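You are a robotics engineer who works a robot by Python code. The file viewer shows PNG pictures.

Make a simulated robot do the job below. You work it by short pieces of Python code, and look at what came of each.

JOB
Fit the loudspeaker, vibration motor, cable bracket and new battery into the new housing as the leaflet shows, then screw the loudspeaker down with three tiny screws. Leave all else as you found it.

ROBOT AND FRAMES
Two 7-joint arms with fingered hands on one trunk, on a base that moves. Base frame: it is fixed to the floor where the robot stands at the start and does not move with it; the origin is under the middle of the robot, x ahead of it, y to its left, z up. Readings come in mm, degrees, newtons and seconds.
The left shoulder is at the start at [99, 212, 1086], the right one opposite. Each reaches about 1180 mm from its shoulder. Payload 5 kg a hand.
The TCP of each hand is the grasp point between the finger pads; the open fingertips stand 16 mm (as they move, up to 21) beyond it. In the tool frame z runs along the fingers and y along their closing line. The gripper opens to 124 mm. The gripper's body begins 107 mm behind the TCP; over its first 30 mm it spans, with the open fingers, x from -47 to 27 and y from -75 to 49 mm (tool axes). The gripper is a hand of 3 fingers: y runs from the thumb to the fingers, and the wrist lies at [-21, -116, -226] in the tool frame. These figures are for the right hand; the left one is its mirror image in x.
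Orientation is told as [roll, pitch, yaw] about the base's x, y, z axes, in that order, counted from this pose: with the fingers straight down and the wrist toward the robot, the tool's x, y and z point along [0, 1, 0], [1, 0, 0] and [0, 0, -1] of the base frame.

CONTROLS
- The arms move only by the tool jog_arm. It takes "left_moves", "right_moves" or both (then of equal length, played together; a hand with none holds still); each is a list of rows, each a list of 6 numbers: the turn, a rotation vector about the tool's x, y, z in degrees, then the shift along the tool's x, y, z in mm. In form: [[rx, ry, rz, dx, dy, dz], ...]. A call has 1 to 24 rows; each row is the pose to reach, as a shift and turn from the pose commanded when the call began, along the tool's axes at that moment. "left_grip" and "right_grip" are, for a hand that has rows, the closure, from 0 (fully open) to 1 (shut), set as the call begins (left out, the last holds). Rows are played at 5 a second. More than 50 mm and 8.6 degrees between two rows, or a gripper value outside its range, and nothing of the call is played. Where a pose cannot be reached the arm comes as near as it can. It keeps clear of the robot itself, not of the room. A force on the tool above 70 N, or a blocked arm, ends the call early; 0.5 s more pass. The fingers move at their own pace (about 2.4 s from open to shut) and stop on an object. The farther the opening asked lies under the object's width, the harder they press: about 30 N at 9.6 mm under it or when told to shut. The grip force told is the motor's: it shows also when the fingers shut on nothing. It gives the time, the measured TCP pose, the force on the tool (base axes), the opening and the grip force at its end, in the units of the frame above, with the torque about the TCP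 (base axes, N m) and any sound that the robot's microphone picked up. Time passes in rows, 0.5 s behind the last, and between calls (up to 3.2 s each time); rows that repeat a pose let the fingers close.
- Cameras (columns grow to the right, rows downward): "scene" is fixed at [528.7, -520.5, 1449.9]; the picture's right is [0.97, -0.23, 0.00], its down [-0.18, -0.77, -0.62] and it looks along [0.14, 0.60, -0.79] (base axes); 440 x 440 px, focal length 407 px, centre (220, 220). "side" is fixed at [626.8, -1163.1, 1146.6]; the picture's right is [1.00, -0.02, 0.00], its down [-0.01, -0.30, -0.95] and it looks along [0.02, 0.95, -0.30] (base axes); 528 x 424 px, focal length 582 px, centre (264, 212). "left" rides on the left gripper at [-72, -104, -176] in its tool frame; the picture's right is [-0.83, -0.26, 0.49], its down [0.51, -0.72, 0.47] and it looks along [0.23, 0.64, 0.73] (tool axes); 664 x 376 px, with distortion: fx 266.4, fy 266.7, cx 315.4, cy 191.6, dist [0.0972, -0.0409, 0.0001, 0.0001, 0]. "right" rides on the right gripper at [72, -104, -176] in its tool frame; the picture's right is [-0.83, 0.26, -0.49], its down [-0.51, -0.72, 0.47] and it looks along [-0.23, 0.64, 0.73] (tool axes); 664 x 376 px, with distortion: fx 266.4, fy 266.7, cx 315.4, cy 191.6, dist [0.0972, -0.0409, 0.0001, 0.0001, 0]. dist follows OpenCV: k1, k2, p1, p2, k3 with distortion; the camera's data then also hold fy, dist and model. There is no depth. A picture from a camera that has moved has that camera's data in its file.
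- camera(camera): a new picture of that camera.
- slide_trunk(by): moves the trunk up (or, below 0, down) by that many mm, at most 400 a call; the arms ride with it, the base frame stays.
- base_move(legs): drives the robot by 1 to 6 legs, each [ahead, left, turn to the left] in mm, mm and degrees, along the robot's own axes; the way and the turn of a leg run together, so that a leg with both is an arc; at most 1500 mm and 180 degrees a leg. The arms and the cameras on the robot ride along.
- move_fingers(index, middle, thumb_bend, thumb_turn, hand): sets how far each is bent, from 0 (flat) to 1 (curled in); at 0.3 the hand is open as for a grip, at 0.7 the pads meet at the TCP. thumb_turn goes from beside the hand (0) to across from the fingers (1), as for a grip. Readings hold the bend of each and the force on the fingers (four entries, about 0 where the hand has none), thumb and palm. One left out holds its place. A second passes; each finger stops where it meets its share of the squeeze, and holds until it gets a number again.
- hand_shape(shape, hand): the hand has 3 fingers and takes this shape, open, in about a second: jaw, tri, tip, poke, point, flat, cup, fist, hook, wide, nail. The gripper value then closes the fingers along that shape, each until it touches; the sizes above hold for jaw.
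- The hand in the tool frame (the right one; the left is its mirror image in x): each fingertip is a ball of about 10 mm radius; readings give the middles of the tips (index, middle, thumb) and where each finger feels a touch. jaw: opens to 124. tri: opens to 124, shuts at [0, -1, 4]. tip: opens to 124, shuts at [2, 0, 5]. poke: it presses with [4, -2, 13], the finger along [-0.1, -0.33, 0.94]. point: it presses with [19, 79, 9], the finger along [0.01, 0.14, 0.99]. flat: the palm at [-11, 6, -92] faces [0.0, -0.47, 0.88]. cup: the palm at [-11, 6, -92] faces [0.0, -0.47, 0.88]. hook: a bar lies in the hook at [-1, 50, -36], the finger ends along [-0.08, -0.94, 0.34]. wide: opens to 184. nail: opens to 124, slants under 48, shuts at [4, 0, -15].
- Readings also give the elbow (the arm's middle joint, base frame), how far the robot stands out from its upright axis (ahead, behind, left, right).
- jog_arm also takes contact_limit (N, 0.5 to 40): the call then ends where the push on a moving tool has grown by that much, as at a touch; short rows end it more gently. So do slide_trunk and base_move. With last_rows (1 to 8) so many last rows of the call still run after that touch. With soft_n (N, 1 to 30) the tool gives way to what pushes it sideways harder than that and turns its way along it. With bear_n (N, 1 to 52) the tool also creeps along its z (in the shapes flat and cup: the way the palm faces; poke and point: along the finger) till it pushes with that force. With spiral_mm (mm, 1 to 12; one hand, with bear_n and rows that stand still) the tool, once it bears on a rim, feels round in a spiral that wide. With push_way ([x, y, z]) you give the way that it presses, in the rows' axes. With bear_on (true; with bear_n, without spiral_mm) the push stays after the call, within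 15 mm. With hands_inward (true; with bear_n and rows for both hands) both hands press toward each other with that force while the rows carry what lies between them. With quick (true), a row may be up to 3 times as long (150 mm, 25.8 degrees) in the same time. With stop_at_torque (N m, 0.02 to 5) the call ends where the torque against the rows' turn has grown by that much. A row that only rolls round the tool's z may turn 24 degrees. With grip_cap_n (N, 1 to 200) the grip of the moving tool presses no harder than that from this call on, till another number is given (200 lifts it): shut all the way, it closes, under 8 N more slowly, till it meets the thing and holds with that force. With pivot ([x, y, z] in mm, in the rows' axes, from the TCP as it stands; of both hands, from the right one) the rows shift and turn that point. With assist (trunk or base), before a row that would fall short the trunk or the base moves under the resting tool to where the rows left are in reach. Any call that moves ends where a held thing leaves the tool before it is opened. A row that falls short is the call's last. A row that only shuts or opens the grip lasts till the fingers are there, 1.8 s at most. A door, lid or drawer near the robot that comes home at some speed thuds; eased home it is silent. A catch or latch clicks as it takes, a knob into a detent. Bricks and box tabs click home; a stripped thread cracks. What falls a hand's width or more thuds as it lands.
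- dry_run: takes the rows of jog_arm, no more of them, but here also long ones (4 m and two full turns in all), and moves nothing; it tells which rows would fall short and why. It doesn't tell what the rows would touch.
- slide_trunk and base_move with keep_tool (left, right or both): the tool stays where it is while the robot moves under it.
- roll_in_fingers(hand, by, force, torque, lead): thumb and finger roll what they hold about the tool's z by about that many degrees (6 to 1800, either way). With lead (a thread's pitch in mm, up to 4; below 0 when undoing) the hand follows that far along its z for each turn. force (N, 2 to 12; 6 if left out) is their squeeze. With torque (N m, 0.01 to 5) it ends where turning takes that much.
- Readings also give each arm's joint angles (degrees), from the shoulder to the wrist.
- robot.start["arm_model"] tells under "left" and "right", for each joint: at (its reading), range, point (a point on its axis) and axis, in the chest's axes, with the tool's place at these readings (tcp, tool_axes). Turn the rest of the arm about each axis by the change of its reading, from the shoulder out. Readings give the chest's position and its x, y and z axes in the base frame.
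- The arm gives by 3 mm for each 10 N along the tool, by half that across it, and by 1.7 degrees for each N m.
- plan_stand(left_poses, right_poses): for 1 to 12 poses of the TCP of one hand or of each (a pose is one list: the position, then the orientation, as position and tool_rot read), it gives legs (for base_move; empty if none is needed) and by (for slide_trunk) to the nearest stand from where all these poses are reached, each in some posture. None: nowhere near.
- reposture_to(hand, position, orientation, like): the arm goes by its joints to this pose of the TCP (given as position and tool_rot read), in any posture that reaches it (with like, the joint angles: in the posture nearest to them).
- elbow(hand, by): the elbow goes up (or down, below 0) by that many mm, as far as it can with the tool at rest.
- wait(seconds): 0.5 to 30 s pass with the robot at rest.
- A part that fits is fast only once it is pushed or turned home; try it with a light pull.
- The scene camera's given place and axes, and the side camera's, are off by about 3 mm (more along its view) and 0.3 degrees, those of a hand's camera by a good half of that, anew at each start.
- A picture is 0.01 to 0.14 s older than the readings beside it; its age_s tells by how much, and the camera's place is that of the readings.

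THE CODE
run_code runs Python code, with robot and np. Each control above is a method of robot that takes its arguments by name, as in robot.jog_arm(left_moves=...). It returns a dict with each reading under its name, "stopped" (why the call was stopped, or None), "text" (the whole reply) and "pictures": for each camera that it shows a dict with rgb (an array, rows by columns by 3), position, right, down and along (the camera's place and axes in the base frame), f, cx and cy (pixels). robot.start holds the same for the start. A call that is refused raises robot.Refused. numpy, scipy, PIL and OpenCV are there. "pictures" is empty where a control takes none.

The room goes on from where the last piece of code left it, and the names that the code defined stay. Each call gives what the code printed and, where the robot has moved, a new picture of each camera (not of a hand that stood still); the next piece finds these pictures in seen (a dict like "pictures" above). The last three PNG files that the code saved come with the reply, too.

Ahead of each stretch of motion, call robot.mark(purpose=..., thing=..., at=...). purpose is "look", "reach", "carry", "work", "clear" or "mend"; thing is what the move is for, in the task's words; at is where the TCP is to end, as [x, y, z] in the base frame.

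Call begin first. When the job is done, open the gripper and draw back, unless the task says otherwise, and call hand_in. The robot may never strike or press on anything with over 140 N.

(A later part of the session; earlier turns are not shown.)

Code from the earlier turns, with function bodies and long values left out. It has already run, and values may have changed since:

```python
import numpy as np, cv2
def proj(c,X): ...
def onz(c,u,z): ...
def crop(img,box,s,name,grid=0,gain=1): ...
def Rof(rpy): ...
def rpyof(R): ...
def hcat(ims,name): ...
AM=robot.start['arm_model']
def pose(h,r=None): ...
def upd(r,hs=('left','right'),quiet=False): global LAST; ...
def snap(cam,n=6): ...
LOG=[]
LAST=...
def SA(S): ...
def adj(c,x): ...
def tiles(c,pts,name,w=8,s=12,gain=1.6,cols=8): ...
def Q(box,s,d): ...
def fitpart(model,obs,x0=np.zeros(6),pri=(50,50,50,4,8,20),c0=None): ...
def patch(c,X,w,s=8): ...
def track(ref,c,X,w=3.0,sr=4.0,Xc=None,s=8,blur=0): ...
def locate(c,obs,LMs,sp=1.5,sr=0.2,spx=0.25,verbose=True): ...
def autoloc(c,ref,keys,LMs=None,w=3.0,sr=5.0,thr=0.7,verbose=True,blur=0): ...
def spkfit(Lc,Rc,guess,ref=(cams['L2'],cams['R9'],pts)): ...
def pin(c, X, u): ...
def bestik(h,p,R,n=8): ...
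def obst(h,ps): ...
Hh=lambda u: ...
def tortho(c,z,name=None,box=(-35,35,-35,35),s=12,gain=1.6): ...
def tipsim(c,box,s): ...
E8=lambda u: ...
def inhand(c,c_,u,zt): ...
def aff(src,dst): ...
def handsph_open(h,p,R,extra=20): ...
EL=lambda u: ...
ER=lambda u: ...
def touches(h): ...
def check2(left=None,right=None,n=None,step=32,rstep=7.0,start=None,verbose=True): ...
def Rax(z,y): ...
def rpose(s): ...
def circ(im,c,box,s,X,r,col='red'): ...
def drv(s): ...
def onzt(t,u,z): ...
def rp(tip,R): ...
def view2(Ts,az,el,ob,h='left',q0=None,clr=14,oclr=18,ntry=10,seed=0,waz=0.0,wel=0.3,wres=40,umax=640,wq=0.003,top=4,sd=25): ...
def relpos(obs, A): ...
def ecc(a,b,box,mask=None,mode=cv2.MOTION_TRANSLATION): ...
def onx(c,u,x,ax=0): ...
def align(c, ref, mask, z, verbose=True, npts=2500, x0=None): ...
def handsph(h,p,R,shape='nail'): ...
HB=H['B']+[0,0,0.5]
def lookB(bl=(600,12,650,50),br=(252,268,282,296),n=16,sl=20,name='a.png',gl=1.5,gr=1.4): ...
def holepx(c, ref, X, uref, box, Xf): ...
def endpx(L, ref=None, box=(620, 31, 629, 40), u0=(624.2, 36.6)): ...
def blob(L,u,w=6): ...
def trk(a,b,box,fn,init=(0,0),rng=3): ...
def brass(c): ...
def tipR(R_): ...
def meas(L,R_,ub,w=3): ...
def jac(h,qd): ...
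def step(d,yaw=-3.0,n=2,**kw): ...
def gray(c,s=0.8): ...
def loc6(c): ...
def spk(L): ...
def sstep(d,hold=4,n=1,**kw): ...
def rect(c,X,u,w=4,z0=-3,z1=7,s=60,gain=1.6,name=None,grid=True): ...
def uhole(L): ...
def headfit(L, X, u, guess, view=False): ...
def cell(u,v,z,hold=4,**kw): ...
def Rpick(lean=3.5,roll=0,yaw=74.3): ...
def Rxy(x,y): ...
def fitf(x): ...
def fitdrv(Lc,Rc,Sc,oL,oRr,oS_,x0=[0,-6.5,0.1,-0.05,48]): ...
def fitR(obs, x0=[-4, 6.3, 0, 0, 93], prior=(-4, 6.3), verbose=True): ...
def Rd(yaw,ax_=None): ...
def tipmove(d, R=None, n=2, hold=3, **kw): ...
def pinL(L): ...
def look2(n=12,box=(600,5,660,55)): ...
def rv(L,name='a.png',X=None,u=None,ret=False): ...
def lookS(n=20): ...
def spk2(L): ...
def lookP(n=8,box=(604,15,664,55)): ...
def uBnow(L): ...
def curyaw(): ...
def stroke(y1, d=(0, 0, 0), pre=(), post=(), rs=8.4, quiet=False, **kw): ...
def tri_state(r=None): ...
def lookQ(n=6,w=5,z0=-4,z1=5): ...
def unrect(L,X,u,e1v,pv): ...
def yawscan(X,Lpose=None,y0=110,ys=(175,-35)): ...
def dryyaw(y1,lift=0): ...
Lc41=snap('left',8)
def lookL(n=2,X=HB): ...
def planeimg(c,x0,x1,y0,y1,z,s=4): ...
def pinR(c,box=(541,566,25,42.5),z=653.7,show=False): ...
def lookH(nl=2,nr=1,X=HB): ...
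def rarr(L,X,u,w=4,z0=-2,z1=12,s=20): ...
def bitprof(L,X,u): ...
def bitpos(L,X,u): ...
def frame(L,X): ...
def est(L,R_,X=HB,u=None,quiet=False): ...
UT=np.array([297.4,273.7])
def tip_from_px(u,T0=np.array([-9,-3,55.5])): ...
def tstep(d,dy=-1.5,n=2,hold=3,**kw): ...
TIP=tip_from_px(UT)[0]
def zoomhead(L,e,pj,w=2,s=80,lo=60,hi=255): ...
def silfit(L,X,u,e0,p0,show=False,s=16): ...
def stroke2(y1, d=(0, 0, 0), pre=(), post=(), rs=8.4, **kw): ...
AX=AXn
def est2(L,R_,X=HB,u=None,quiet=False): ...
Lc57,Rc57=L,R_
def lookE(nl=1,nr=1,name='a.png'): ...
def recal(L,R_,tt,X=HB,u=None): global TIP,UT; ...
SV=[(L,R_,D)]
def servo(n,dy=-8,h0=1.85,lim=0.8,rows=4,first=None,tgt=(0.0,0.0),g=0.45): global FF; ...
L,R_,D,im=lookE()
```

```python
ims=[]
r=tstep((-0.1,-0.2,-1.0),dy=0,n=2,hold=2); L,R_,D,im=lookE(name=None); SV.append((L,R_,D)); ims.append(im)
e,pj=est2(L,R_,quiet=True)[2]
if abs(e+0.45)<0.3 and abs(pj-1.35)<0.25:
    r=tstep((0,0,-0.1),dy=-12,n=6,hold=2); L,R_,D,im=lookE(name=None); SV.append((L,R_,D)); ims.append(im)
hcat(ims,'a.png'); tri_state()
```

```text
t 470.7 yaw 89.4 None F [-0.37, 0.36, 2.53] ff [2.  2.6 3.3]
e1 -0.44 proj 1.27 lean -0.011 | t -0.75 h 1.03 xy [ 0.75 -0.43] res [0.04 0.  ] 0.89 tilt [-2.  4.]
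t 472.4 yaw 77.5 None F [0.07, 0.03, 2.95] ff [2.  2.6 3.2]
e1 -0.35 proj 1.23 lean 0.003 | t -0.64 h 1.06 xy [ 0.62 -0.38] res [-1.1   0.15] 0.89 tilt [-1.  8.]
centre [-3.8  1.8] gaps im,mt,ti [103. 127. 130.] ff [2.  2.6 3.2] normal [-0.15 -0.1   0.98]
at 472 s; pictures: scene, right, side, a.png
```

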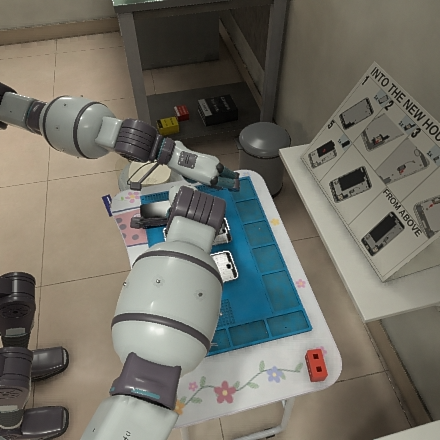

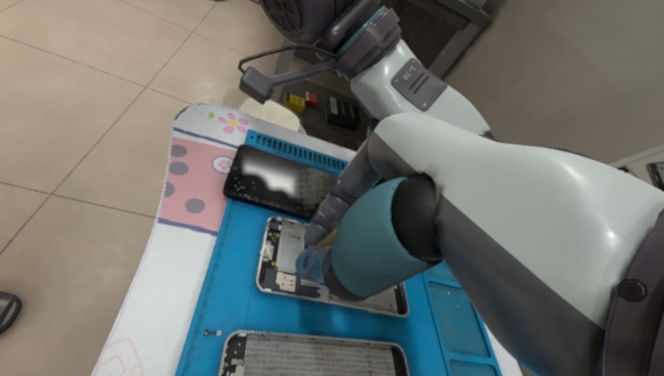

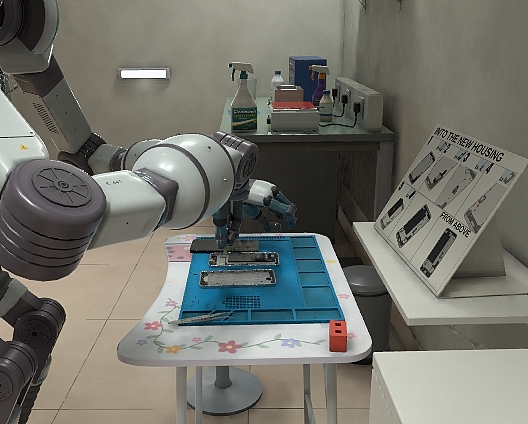

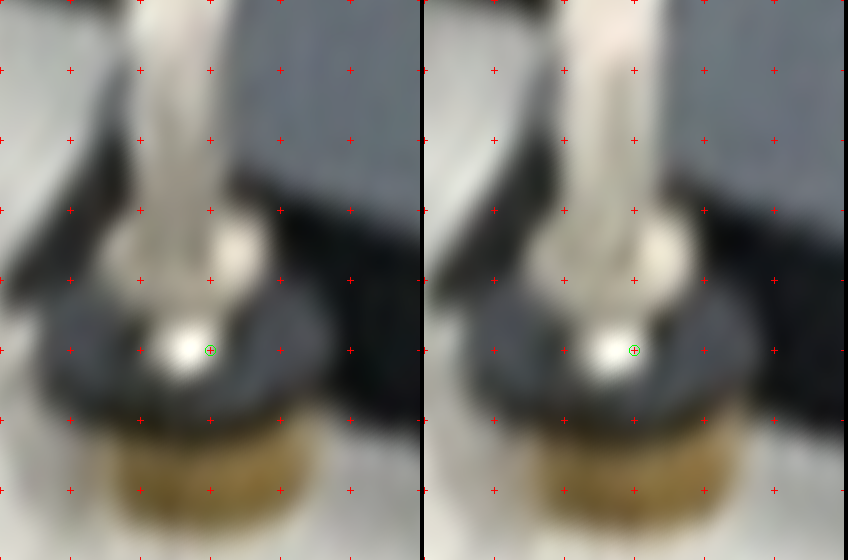

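```python
def handerr(L,R_,X=HB,u=None,h=None):
    D,d,(e,pj)=est2(L,R_,X,u,quiet=True); e1,t,se=frame(L,X); fz=max(LAST['right_mean force'][2]+0.25,0)
    hh=1.58 if h is None else h; tt=(0.82*hh-pj)/se; N=onz(d,UT,X[2]+hh-0.15*fz)
    return (N-(X+e*e1+tt*t))[:2],e,pj
def lservo(n,dy=-15,F=3.2,rows=6,ref=(-0.35,1.25),g=0.55):
    ims=[]; L,R_,D=SV[-1]
    for k in range(n):
        er,e,pj=handerr(L,R_); fz=LAST['right_mean force'][2]+0.25
        d=np.r_[-g*np.clip(er,-1.5,1.5),np.clip(-0.25*(F-fz),-0.6,0.6)]; print('   handerr',er.round(2),'d',d.round(2))
        r=tstep(d,dy=dy,n=rows,hold=2); L,R_,D,im=lookE(name=None); ims.append(im.resize((240,320))); SV.append((L,R_,D))
        er,e,pj=handerr(L,R_)
        if abs(e-ref[0])>0.55 or abs(pj-ref[1])>0.45 or r['stopped']: break
    hcat(ims,'a.png')
for v in SV[-3:]: print(handerr(v[0],v[1]))
lservo(3)
```

```text
(array([-0.25,  0.77]), np.float64(-0.4912221684395882), np.float64(1.3356689329800226))
(array([ 0.44, -0.69]), np.float64(-0.43715483639910124), np.float64(1.2725117368158334))
(array([-0.75, -0.98]), np.float64(-0.35261753958311404), np.float64(1.2334872257876275))
   handerr [-0.75 -0.98] d [ 0.41  0.54 -0.  ]
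t 474.1 yaw 62.5 None F [0.38, -0.18, 2.36] ff [2.1 2.8 2.9]
e1 -0.32 proj 1.28 lean -0.004 | t -0.47 h 1.24 xy [ 0.51 -0.25] res [-0.96  0.33] 0.92 tilt [1. 4.]
   handerr [-0.74 -0.64] d [ 0.41  0.35 -0.15]
t 475.8 yaw 47.4 None F [0.34, -0.15, 1.33] ff [2.3 2.7 2.9]
e1 -0.38 proj 1.31 lean -0.023 | t -0.20 h 1.46 xy [0.43 0.02] res [-0.08  0.05] 0.91 tilt [ 0. 15.]
   handerr [ 0.06 -0.14] d [-0.03  0.08 -0.4 ]
t 477.5 yaw 32.6 None F [-0.02, -0.68, 3.18] ff [2.3 2.8 3.1]
e1 -0.11 proj 1.36 lean -0.024 | t -0.74 h 1.13 xy [ 0.47 -0.59] res [ 0.07 -0.06] 0.88 tilt [ 1. 14.]
at 478 s; pictures: scene, right, side, a.png
```

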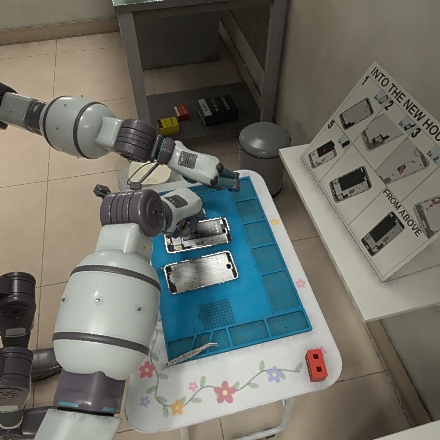

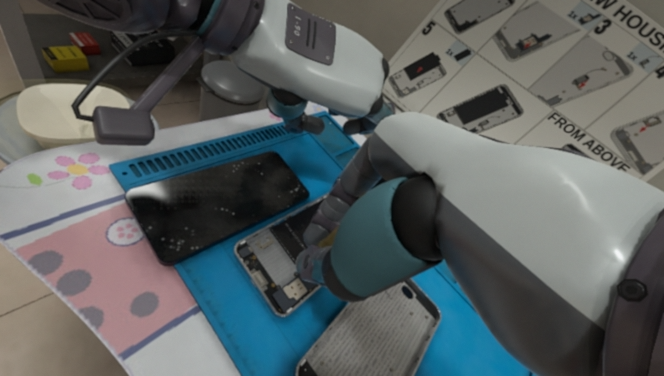

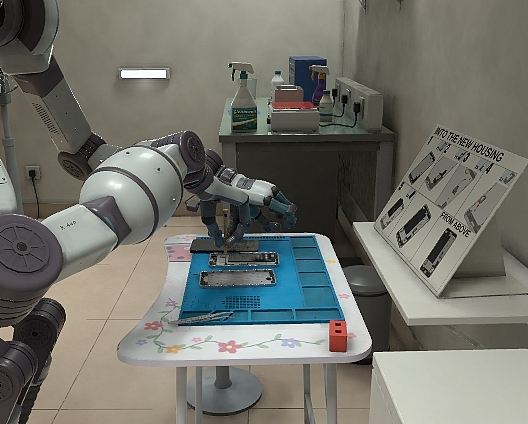

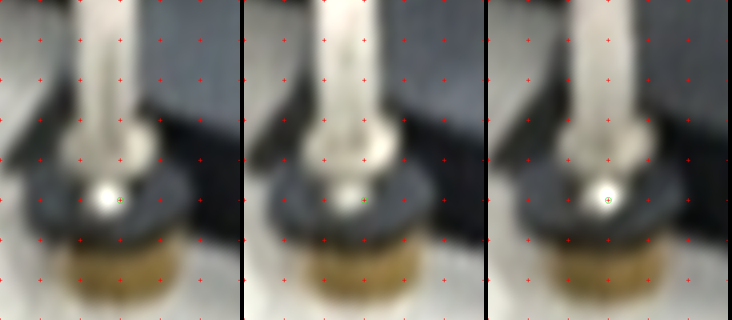

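```python
lservo(3,dy=-16,ref=(-0.15,1.25)); print(spk2(SV[-1][0])); tri_state()
```

```text
handerr [ 0.47 -0.54] d [-0.26  0.3   0.06]
t 479.2 yaw 16.6 None F [0.39, -0.36, 1.97] ff [2.1 2.9 3. ]
e1 -0.11 proj 1.41 lean -0.012 | t 0.28 h 1.92 xy [-0.04  0.3 ] res [-0.22  0.36] 0.79 tilt [-0. 25.]
   handerr [-0.31  0.36] d [ 0.17 -0.2  -0.25]
t 480.9 yaw 0.7 None F [-0.17, -0.58, 2.37] ff [2.2 2.8 3. ]
e1 -0.19 proj 1.32 lean -0.008 | t 0.64 h 2.05 xy [-0.15  0.65] res [-0.23  1.01] 0.89 tilt [-2.  5.]
   handerr [-0.91  0.33] d [ 0.5  -0.18 -0.15]
t 482.6 yaw -15.4 None F [-0.12, -0.21, 2.77] ff [2.4 2.7 3. ]
e1 -0.17 proj 1.38 lean -0.006 | t -1.03 h 0.96 xy [ 0.67 -0.81] res [0.04 0.18] 0.88 tilt [-2.  7.]
(array([-0.08,  0.21]), array([-5.78,  2.82]), array([-0.34,  0.92]))
centre [-4.2  2. ] gaps im,mt,ti [105. 128. 127.] ff [2.4 2.7 3. ] normal [-0.15 -0.1   0.98]
at 483 s; pictures: scene, right, side, a.png
```

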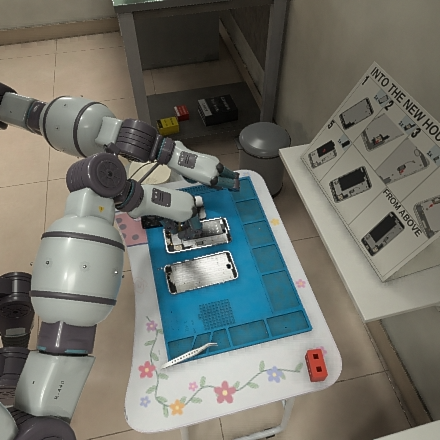

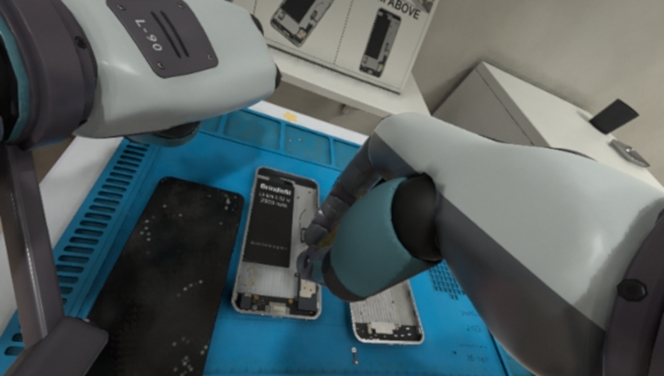

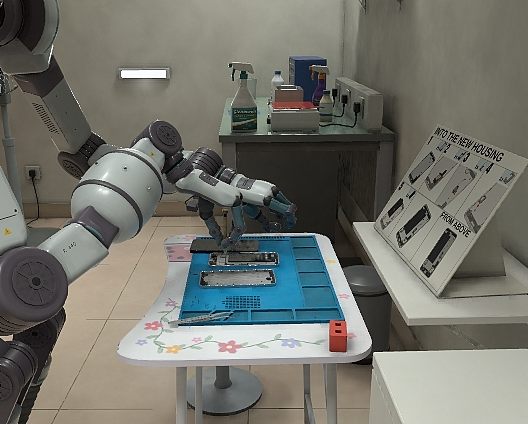

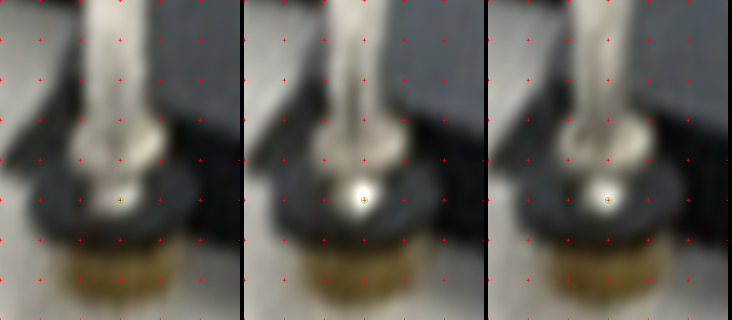

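```python
yawscan(HB+[0,0,1.5],y0=-15,ys=(-14,-110))
print(LAST['right_joint angles'],np.array(AM['right']['range']).tolist()); print([l for l in LAST['text'].split('\n') if 'allow' in l or 'heard' in l or 'sound' in l])
for l in LOG[-10:]: print(l['t'],l.get('right_ft_torque'),l.get('sound'))
```

```text
[(-15, 0, 59, -99)]
[(-15, 0, 59, -99), (-29, 0, 36, -109), (-44, 0, 23, -113), (-58, 0, 24, -113), (-73, 0, 26, -113), (-87, 13, 13, -113), (-102, 43, 6, -113)]
[52.9, 21.2, -59.2, 123.3, -7.3, -99.3, 77.2] [[-66.0, 170.0], [-23.0, 147.0], [-147.0, 147.0], [2.0, 144.0], [-164.0, 164.0], [-115.0, 115.0], [-172.0, 172.0]]
["right joints allow a turn about the tool's z of: [60.0, -310.0]"]
468.5 [-0.01, -0.02, 0.01] None
469.7 [0.01, -0.02, 0.03] None
470.7 [0.03, 0.0, 0.0] None
472.4 [0.02, -0.01, 0.02] None
474.1 [-0.01, 0.01, -0.01] None
475.8 [0.04, 0.0, 0.0] None
477.5 [0.0, -0.01, -0.02] None
479.2 [0.0, -0.01, 0.01] None
480.9 [-0.01, 0.04, 0.0] None
482.6 [0.0, -0.03, -0.01] None
at 483 s; pictures: none, as the robot has not moved
```

```python
er,e,pj=handerr(*SV[-1][:2]); print(er)
r=tstep((-0.4*er[0],-0.4*er[1],2.6),dy=0,n=3,hold=2); L=snap('left',2); R_=snap('right',1)
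rect(L,HB,uBnow(L),w=4,z0=-3,z1=8,s=70,gain=1.9,name='a.png'); print(bitpos(L,HB,uBnow(L)))
```

```text
[ 0.21 -0.76]
t 483.7 yaw -15.3 None F [0.16, -0.04, -0.49] ff [2.3 2.7 2.9]
(np.float64(-0.8756553053006884), np.float64(2.6199999999999894), np.float64(-0.001917724081609393))
at 484 s; pictures: scene, side, a.png
```

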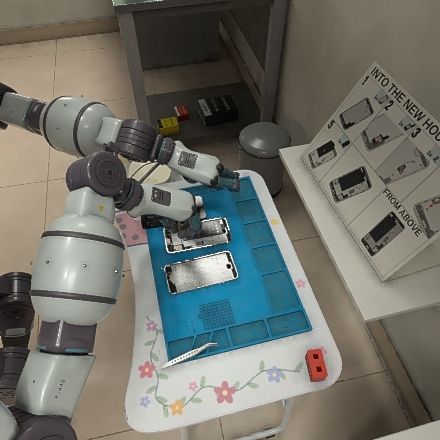

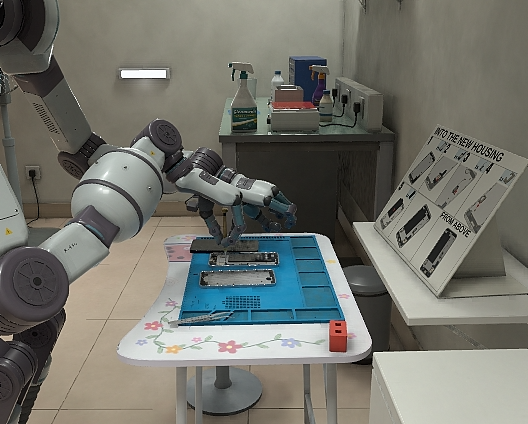

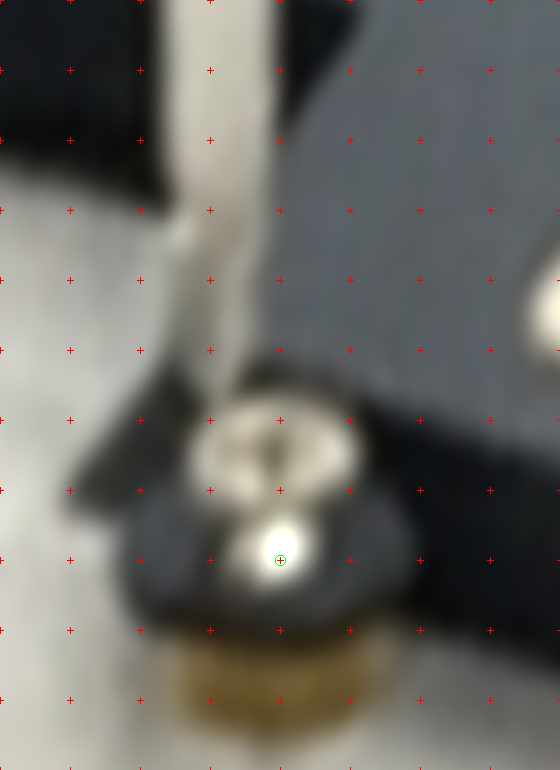

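```python
Lc60,Rc60=L,R_
robot.mark(purpose='work',thing='first screw (drive it home)',at=[564,42,709])
def turn(dy,d=(0,0,0),pre=(),post=(),n=None,rs=8.4,**kw):
    p,R0_=pose('right'); n=n or int(np.ceil(abs(dy)/rs)); rows=[]; base=np.zeros(3); d=np.array(d,float); up=R0_.T@np.array([0,0,1.])
    for s_ in pre: base=np.array(s_,float); rows.append(np.r_[0,0,0,R0_.T@base])
    for k in range(1,n+1): rows.append(np.r_[up*dy*k/n,R0_.T@(base+d*k/n)])
    for s_ in post: rows.append(np.r_[up*dy,R0_.T@(base+d+np.array(s_,float))])
    if 'bear_n' in kw: kw['push_way']=[float(x) for x in -up]
    r=robot.jog_arm(right_moves=[[float(x) for x in w] for w in rows],pivot=[float(x) for x in TIP],**kw); upd(r,('right',),quiet=True)
    p,R=pose('right'); print('t',r['t'],'yaw %.1f'%curyaw(),'lean',(R@AX)[:2].round(3),r['stopped'],'F',r['right_wrist_force'],r.get('right_mean force'),'ff',np.array(r['right_finger forces'])[[0,1,4]],'tip',(p+R@TIP).round(1),[l for l in r['text'].split('\n') if 'sound' in l or 'heard' in l or 'short' in l]); return r
r=turn(179.5,pre=[(0,0,1.6)],post=[(0,0,0)],n=22)
L=snap('left',3); R_=snap('right',3); rect(L,HB,uBnow(L),w=4,z0=-3,z1=8,s=70,gain=1.9,name='a.png'); print(bitpos(L,HB,uBnow(L)))
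def est3(L,R_,X=HB,u=None,quiet=False):
    u=uBnow(L) if u is None else u; e,pj,ln=bitpos(L,X,u); d,q=pinR(R_); e1,t,se=frame(L,X); ce=np.sqrt(1-se*se)
    P0=X+e*e1+pj/ce*np.array([0,0,1.]); v=ce*t+np.array([0,0,se])
    a=proj(d,P0); b=proj(d,P0+v)-a; s=(UT-a)@b/(b@b); res=UT-(a+s*b); D=P0+s*v-X
    if not quiet: print('e1 %.2f proj %.2f lean %.3f | t %.2f h %.2f xy'%(e,pj,ln,D@t,D[2]),D[:2].round(2),'res',res.round(2),q)
    return D
est3(L,R_); tri_state()
```

```text
t 488.9 yaw 164.1 lean [-0.    0.01] None F [0.7, 0.2, 0.5] None ff [2.  2.5 2.7] tip [565.6  45.3 652.9] []
(np.float64(-2.4794431099450485), np.float64(3.619999999999986), np.float64(-0.005347217059521333))
e1 -2.48 proj 3.62 lean -0.005 | t -0.15 h 4.31 xy [2.22 1.11] res [-0.35 -0.6 ] 0.99
centre [-4.3  2. ] gaps im,mt,ti [105. 129. 126.] ff [2.  2.5 2.7] normal [-0.15 -0.1   0.98]
at 489 s; pictures: scene, right, side, a.png
```

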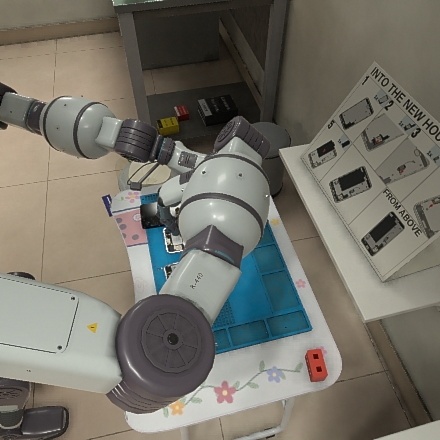

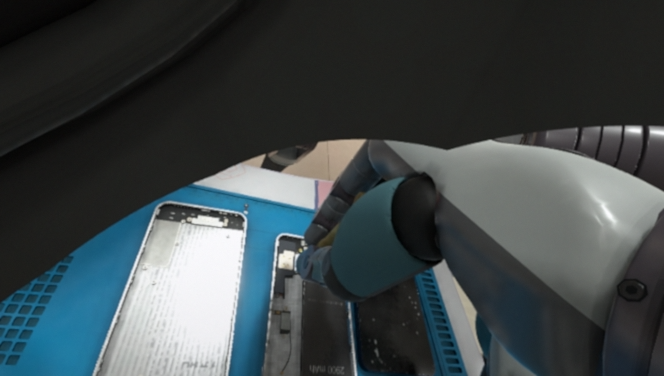

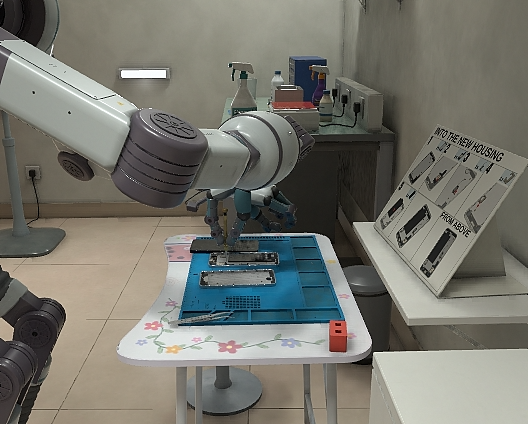

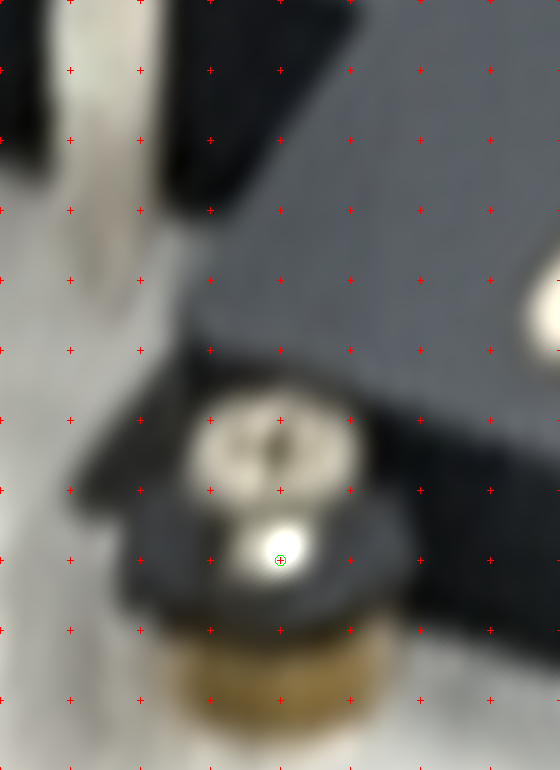

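```python
UT89=UT.copy(); UT=np.array([296.7,273.9]); D=est3(L,R_)
r=turn(-1.0,d=(-D[0]+0.05,-D[1]+0.03,3.2-D[2]),n=2,post=[(0,0,0)]*2)
def lookD(nl=2,nr=2,name='a.png'):
    L=snap('left',nl); R_=snap('right',nr); D=est3(L,R_); im=rect(L,HB,uBnow(L),w=3,z0=-3,z1=5,s=70,gain=1.9,name=name); return L,R_,D,im
L,R_,D,im=lookD()
```

```text
e1 -2.48 proj 3.62 lean -0.005 | t -0.89 h 3.79 xy [2.59 0.47] res [-0.25 -0.43] 0.99
t 489.8 yaw 162.9 lean [-0.  0.] None F [0.6, -0.7, -0.3] [-0.09, 0.07, -0.11] ff [2.1 2.5 2.7] tip [561.5  45.6 653.4] []
e1 0.29 proj 3.07 lean 0.003 | t 0.17 h 3.86 xy [-0.34  0.01] res [-0.2  -0.33] 0.97
at 490 s; pictures: scene, side, a.png
```

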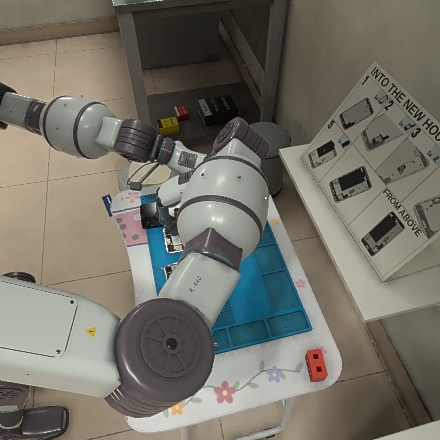

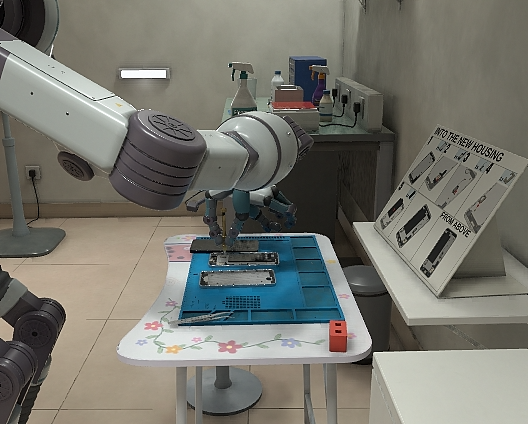

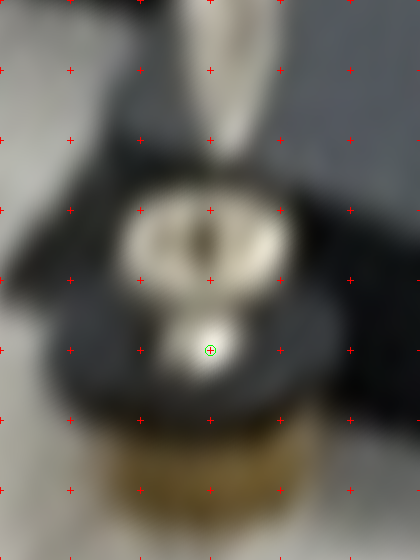

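```python
r=turn(0,pre=[(0.35,-0.05,-0.8),(0.35,-0.05,-1.8)],d=(0,0,-1.0),n=1,post=[(0,0,0)]*3)
L,R_,D,im=lookD(1,1)
```

```text
t 491.1 yaw 162.9 lean [-0.    0.01] None F [-0.5, -0.9, 0.9] [0.32, 0.0, 0.39] ff [2.2 2.5 2.7] tip [563.2  45.9 652.1] []
e1 -0.12 proj 1.22 lean -0.013 | t -0.30 h 1.28 xy [ 0.25 -0.2 ] res [0.12 0.2 ] 0.97
at 491 s; pictures: scene, side, a.png
```

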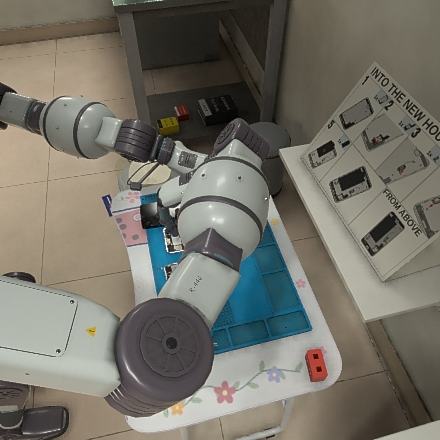

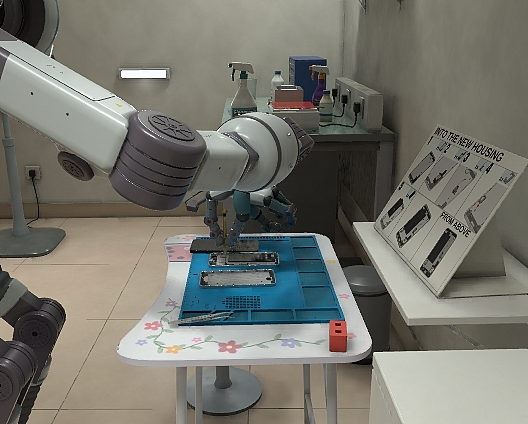

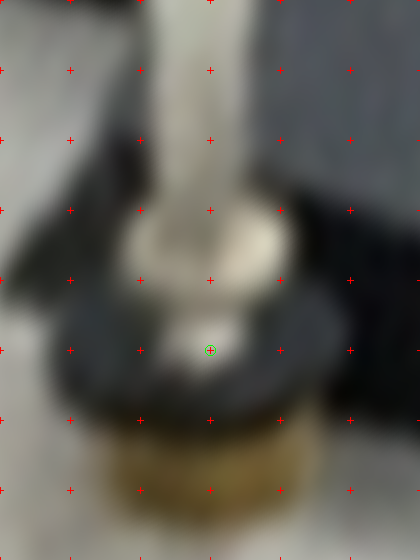

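```python
r=turn(-179.5,pre=[(0,0,-0.7)],d=(1.1,0.9,0),post=[(0,0,0)],n=22,bear_n=2.5)
L,R_,D,im=lookD(2,1); print(silfit(L,HB,uBnow(L),-0.1,1.2)[0].round(2)); tri_state()
```

```text
t 496.3 yaw -16.6 lean [ 0.   -0.01] None F [0.3, -0.6, 1.9] None ff [2.3 2.6 3.1] tip [564.1  48.  650.1] []
e1 -0.16 proj 1.02 lean -0.045 | t 3.55 h 3.72 xy [-1.63  3.16] res [-0.03 -0.11] 0.88
[-0.14  1.33 -0.03  0.04  1.21]
centre [-4.7  1.4] gaps im,mt,ti [102. 134. 124.] ff [2.3 2.6 3.1] normal [-0.15 -0.1   0.98]
at 496 s; pictures: scene, right, side, a.png
```

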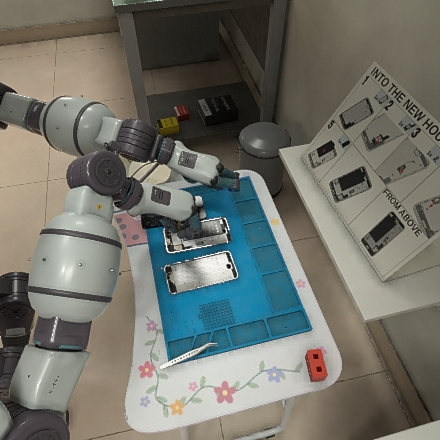

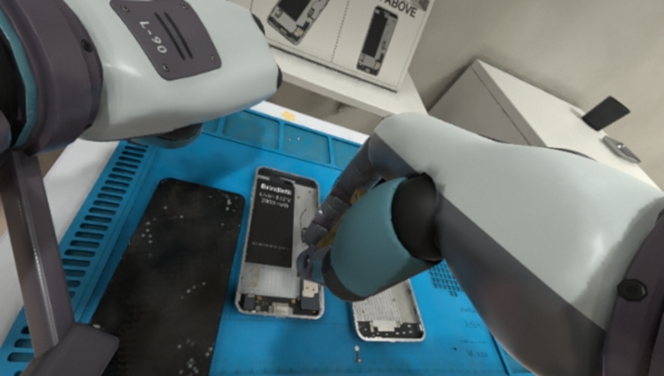

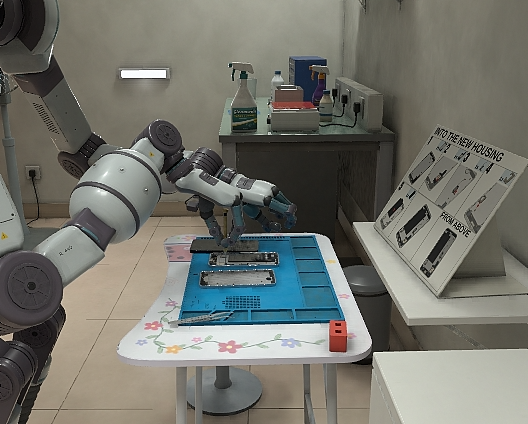

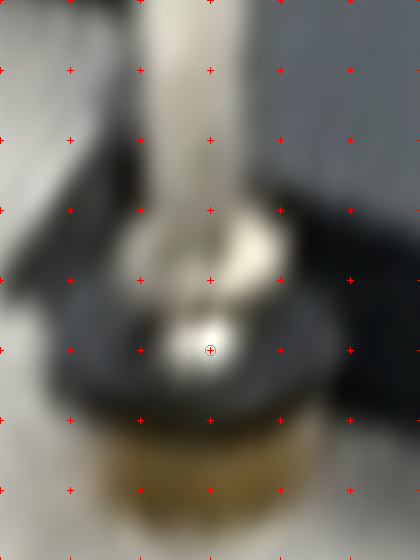

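```python
for l in LOG[-14:]:
    p=np.array(l['right_position']); R=Rof(l['right_tool_rot']); print(l['t'],np.round(rpyof(R)[2]),(p+R@TIP).round(1),(R@AX)[:2].round(3),l.get('right_mean force'))
d,q=pinR(R_); print(proj(d,HB+[0.05,0.03,1.3]), proj(pinR(SV[-1][1])[0],HB+[0.05,0.03,1.3]),proj(pinR(Rc60)[0],HB+[0.05,0.03,1.3]))
for U in (UT89,UT): print(onz(d,U,HB[2]+1.2)-HB)
print(LAST['text'][-700:])
```

```text
469.7 89.0 [563.2  45.5 652.3] [-0.01  0.  ] [-0.11, -0.14, 1.04]
470.7 89.0 [564.2  44.4 651.2] [-0.01  0.  ] [-0.37, 0.36, 2.53]
472.4 77.0 [563.2  44.2 650.9] [-0.01  0.  ] [0.07, 0.03, 2.95]
474.1 62.0 [564.1  46.2 650.7] [-0.01  0.01] [0.38, -0.18, 2.36]
475.8 47.0 [564.2  46.6 650.1] [-0.01  0.01] [0.34, -0.15, 1.33]
477.5 32.0 [564.2  45.2 650.3] [-0.    0.01] [-0.02, -0.68, 3.18]
479.2 16.0 [563.3  46.2 651.8] [-0.    0.01] [0.39, -0.36, 1.97]
480.9 0.0 [564.   46.7 651. ] [0.01 0.01] [-0.17, -0.58, 2.37]
482.6 -16.0 [565.3  45.9 650.6] [0. 0.] [-0.12, -0.21, 2.77]
483.7 -15.0 [565.2  46.2 651.5] [0. 0.] [0.16, -0.04, -0.49]
488.9 164.0 [565.6  45.3 652.9] [-0.    0.01] None
489.8 163.0 [561.5  45.6 653.4] [-0.  0.] [-0.09, 0.07, -0.11]
491.1 163.0 [563.2  45.9 652.1] [-0.    0.01] [0.32, 0.0, 0.39]
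496.3 -17.0 [564.1  48.  650.1] [ 0.   -0.01] None
[298.99 273.57] [296.66 273.45] [296.76 274.02]
[0.22 1.55 1.2 ]
[-0.5   2.27  1.2 ]
h: 8.3
right_grasp_force: 4.8
right_shape: fingers
right_bend: [0.68, 0.72, 0.69, 1.0]
right_finger forces: [2.3, 2.6, 0.0, 0.1, 3.1, 0.1]
right_fingertips: [[2.1, 11.9, 5.2], [-16.5, 5.9, 1.7], [0.6, -10.8, 2.7]]
right_touch: [[-2.8, 5.3, 3.0], [-7.9, 3.8, 3.8], [-2.3, -1.6, 2.7]]
right_joint angles: [50.6, 19.0, -56.9, 122.8, -10.0, -100.1, 74.8]
right_elbow: [255.1, -338.9, 762.8]
right joints allow a turn about the tool's z of: [60.0, -300.0]
trunk travel left (down, up): [-385.0, 179.0]
robot x, y, heading: [3.0, -4.3, -0.1]
stands out: [736.0, 276.0, 587.0, 424.0]
chest position: [63.9, 0.5, 1199.8]
chest axes: [[0.8602, -0.0002, -0.5099], [0.0, 1.0, -0.0004], [0.5099, 0.0003, 0.8602]]
at 496 s; pictures: none, as the robot has not moved
```

```python
def ret(ff,lift=3.0):
    ff=np.array(ff,float); return turn(179.5,pre=[(0,0,1.4),(0,0,lift)],d=(ff[0],ff[1],0),post=[(0,0,0)],n=21)
def enter(D,hs,c=(0.05,0.03),push=0.6):
    # hs: height of the head's middle over the lug
    dx,dy=c[0]-D[0],c[1]-D[1]; gap=D[2]-hs
    return turn(0,pre=[(dx,dy,-max(0,gap-1.3)*0.6),(dx,dy,-max(gap-0.9,0)),(dx,dy,-gap)],d=(0,0,-push),n=1,post=[(0,0,0)]*2)
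r=ret((-1.5,-2.0)); L,R_,D,im=lookD(2,2); print(silfit(L,HB,uBnow(L),-0.1,1.4)[0].round(2))
```

```text
t 501.4 yaw 163.3 lean [-0.01  0.  ] None F [-0.4, -0.4, 0.7] None ff [2.4 2.5 2.7] tip [561.   46.3 651.1] []
e1 0.28 proj 1.47 lean 0.007 | t 1.23 h 2.64 xy [-0.85  0.93] res [-0.15 -0.26] 0.97
[0.04 1.39 0.02 0.17 1.21]
at 501 s; pictures: scene, right, side, a.png
```

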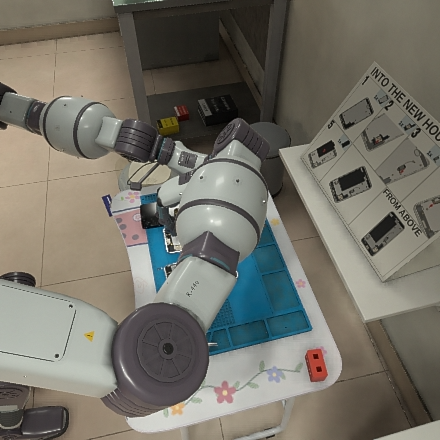

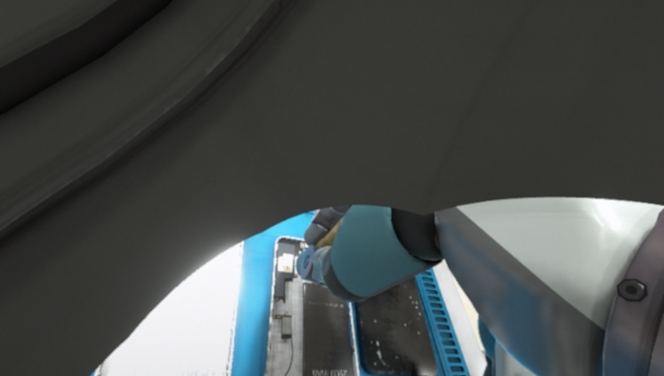

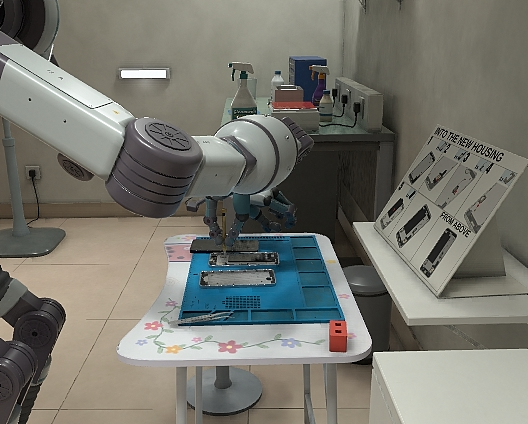

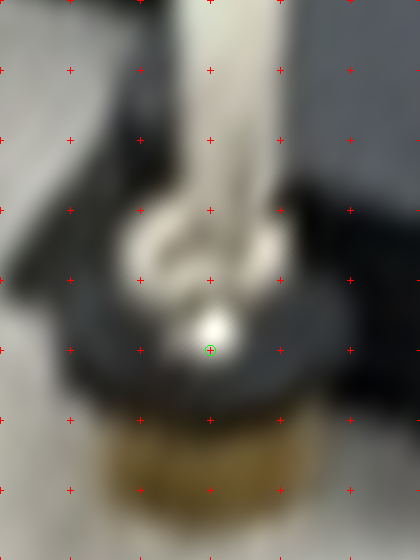

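```python
r=turn(0,pre=[(0.1,-0.1,0.7),(0.8,-0.85,0.6),(0.85,-0.9,-0.4)],d=(0,0,-1.0),n=1,post=[(0,0,0)]*2)
L,R_,D,im=lookD(1,1)
```

```text
t 502.7 yaw 163.2 lean [-0.01 -0.  ] None F [-0.4, 0.1, 0.1] [0.44, 0.01, -0.23] ff [2.4 2.3 2.7] tip [562.8  43.4 650.5] []
e1 0.13 proj 1.72 lean 0.009 | t -1.70 h 0.92 xy [ 0.73 -1.53] res [-0.36 -0.59] 0.97
at 503 s; pictures: scene, side, a.png
```

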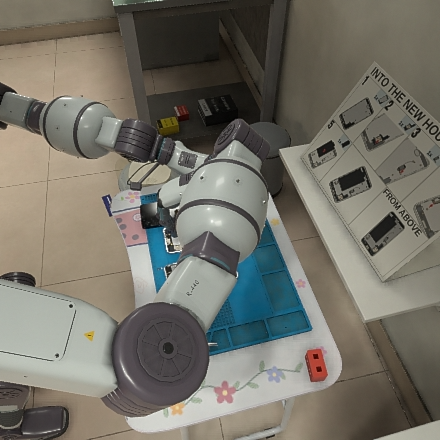

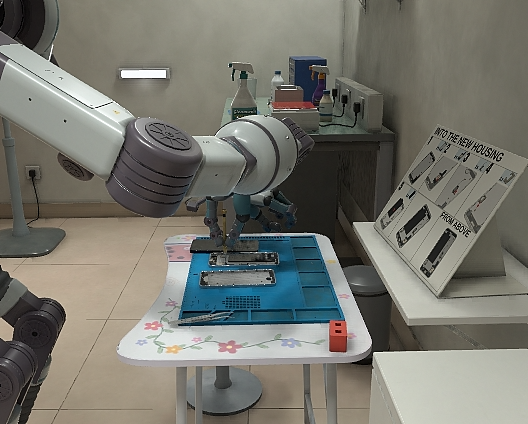

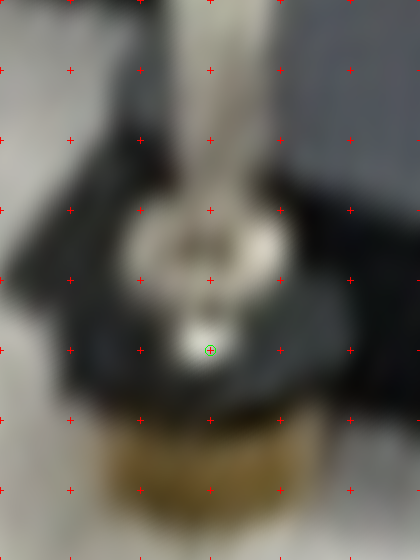

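```python
robot.mark(purpose='mend',thing='bit (back into the first screw)',at=[564,42,707])
r=turn(-1.0,pre=[(0,0,1.4),(0,0,2.3)],d=(-0.65,1.3,0.1),n=2,post=[(0,0,0)]*2)
L,R_,D,im=lookD(2,2)
```

```text
t 504.0 yaw 162.0 lean [-0.01 -0.  ] None F [-0.5, 0.8, -0.1] [0.12, 0.16, -0.42] ff [2.3 2.5 2.8] tip [561.9  44.3 651.6] []
e1 -0.46 proj 2.87 lean 0.006 | t -0.73 h 2.99 xy [ 0.77 -0.4 ] res [-0.37 -0.59] 0.96
at 504 s; pictures: scene, side, a.png
```

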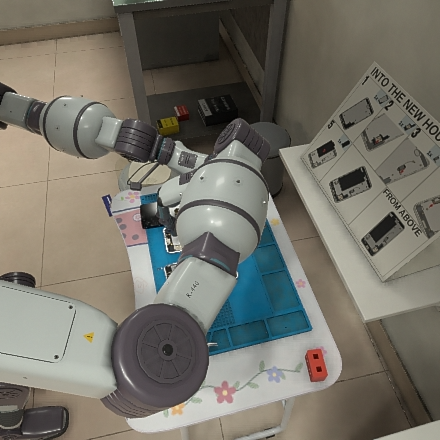

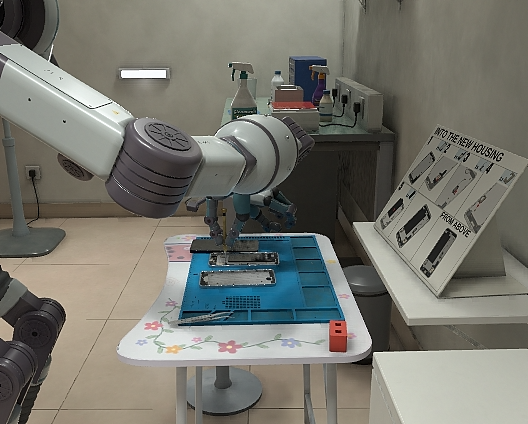

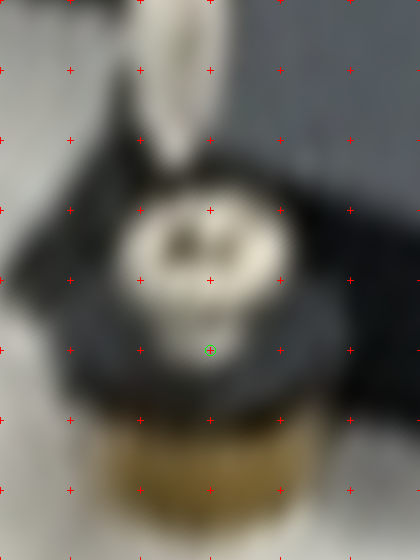

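```python
SREF=spk2(Lc41)[0]
def est3(L,R_,X=HB,u=None,quiet=False):
    u=uBnow(L) if u is None else u; e,pj,ln=bitpos(L,X,u); d,q=pinR(R_); so=spk2(L)[0]-SREF; d['position']=d['position']+np.r_[so,0]; e1,t,se=frame(L,X); ce=np.sqrt(1-se*se)
    P0=X+e*e1+pj/ce*np.array([0,0,1.]); v=ce*t+np.array([0,0,se])
    a=proj(d,P0); b=proj(d,P0+v)-a; s=(UT-a)@b/(b@b); res=UT-(a+s*b); D=P0+s*v-X
    if not quiet: print('e1 %.2f proj %.2f lean %.3f | t %.2f h %.2f xy'%(e,pj,ln,D@t,D[2]),D[:2].round(2),'res',res.round(2),q,'spk',so.round(2))
    return D
D=est3(L,R_); print(SREF,spk2(L)); est3(Lc57,Rc57)
crop(L['rgb'],(555,0,664,70),10,'a.png',10,1.7)
```

```text
e1 -0.46 proj 2.87 lean 0.006 | t -0.73 h 2.99 xy [ 0.77 -0.4 ] res [-0.44 -0.7 ] 0.96 spk [-0.1  -0.07]
[-0.03  0.12] (array([-0.13,  0.05]), array([-5.41,  2.5 ]), array([-0.29,  0.82]))
e1 0.87 proj 4.77 lean -0.015 | t 0.14 h 5.91 xy [-0.83 -0.31] res [0.03 0.05] 0.98 spk [-0.05  0.16]
at 504 s; pictures: a.png
```

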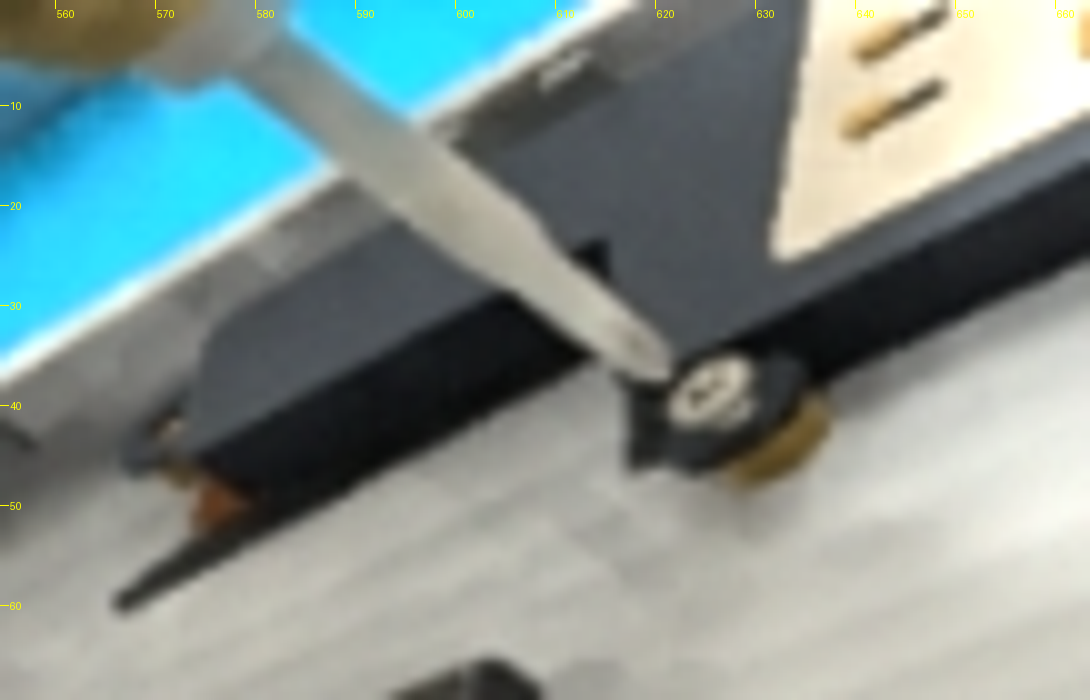

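```python
robot.mark(purpose='work',thing='first screw (drive it home)',at=[564,42,705])
def enter(D,hs,c=(0.05,0.03),push=0.8,dy=-1.0):
    p,R0_=pose('right'); up=R0_.T@np.array([0,0,1.]); dx,dy_=c[0]-D[0],c[1]-D[1]; gap=D[2]-hs
    zs=[-max(0,gap-1.3)*0.6,-max(gap-1.1,0),-gap+0.3,-gap-push,-gap-push,-gap-push]; fr=[0.7,1,1,1,1,1]; an=[0.3,0.55,0.8,1,1,1]
    rows=[[float(x) for x in np.r_[up*dy*a,R0_.T@np.array([dx*f,dy_*f,z])]] for z,f,a in zip(zs,fr,an)]
    r=robot.jog_arm(right_moves=rows,pivot=[float(x) for x in TIP]); upd(r,('right',),quiet=True); print('t',r['t'],'yaw %.1f'%curyaw(),r['stopped'],r.get('right_mean force')); return r
r=enter(D,1.55); L,R_,D,im=lookD(1,1)
```

```text
t 505.3 yaw 160.9 None [-0.24, 0.53, 0.69]
e1 0.38 proj 1.37 lean 0.010 | t 0.07 h 1.72 xy [-0.37 -0.13] res [-0.42 -0.65] 0.96 spk [-0.07 -0.14]
at 505 s; pictures: scene, side, a.png
```

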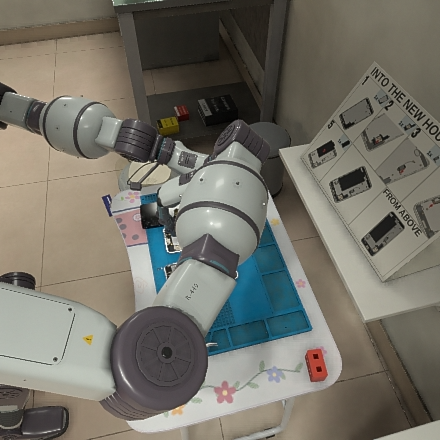

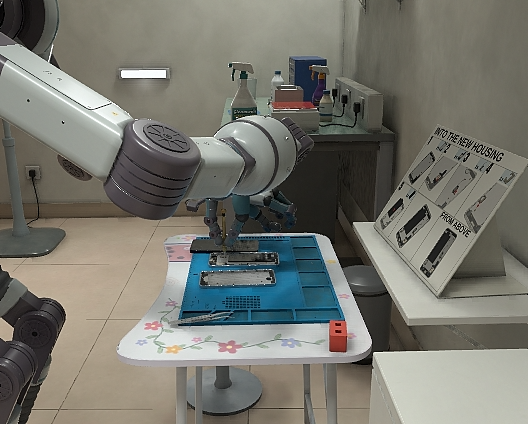

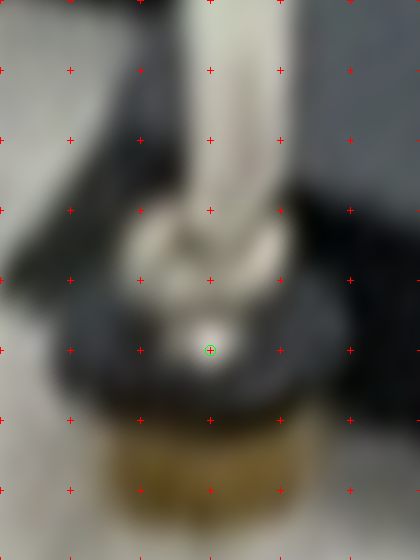

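```python
r=turn(-10,d=(0.7,-0.15,-0.2),n=3,post=[(0,0,0)]*2); L,R_,D,im=lookD(1,1)
```

```text
t 506.5 yaw 151.2 lean [-0. -0.] None F [0.1, 0.1, 0.1] [0.04, 0.24, -0.7] ff [2.4 2.4 2.7] tip [562.4  44.2 650.4] []
e1 -0.11 proj 1.22 lean 0.017 | t -0.97 h 0.81 xy [ 0.58 -0.79] res [-0.87 -0.99] 0.96 spk [ 0.   -0.12]
at 506 s; pictures: scene, right, side, a.png
```

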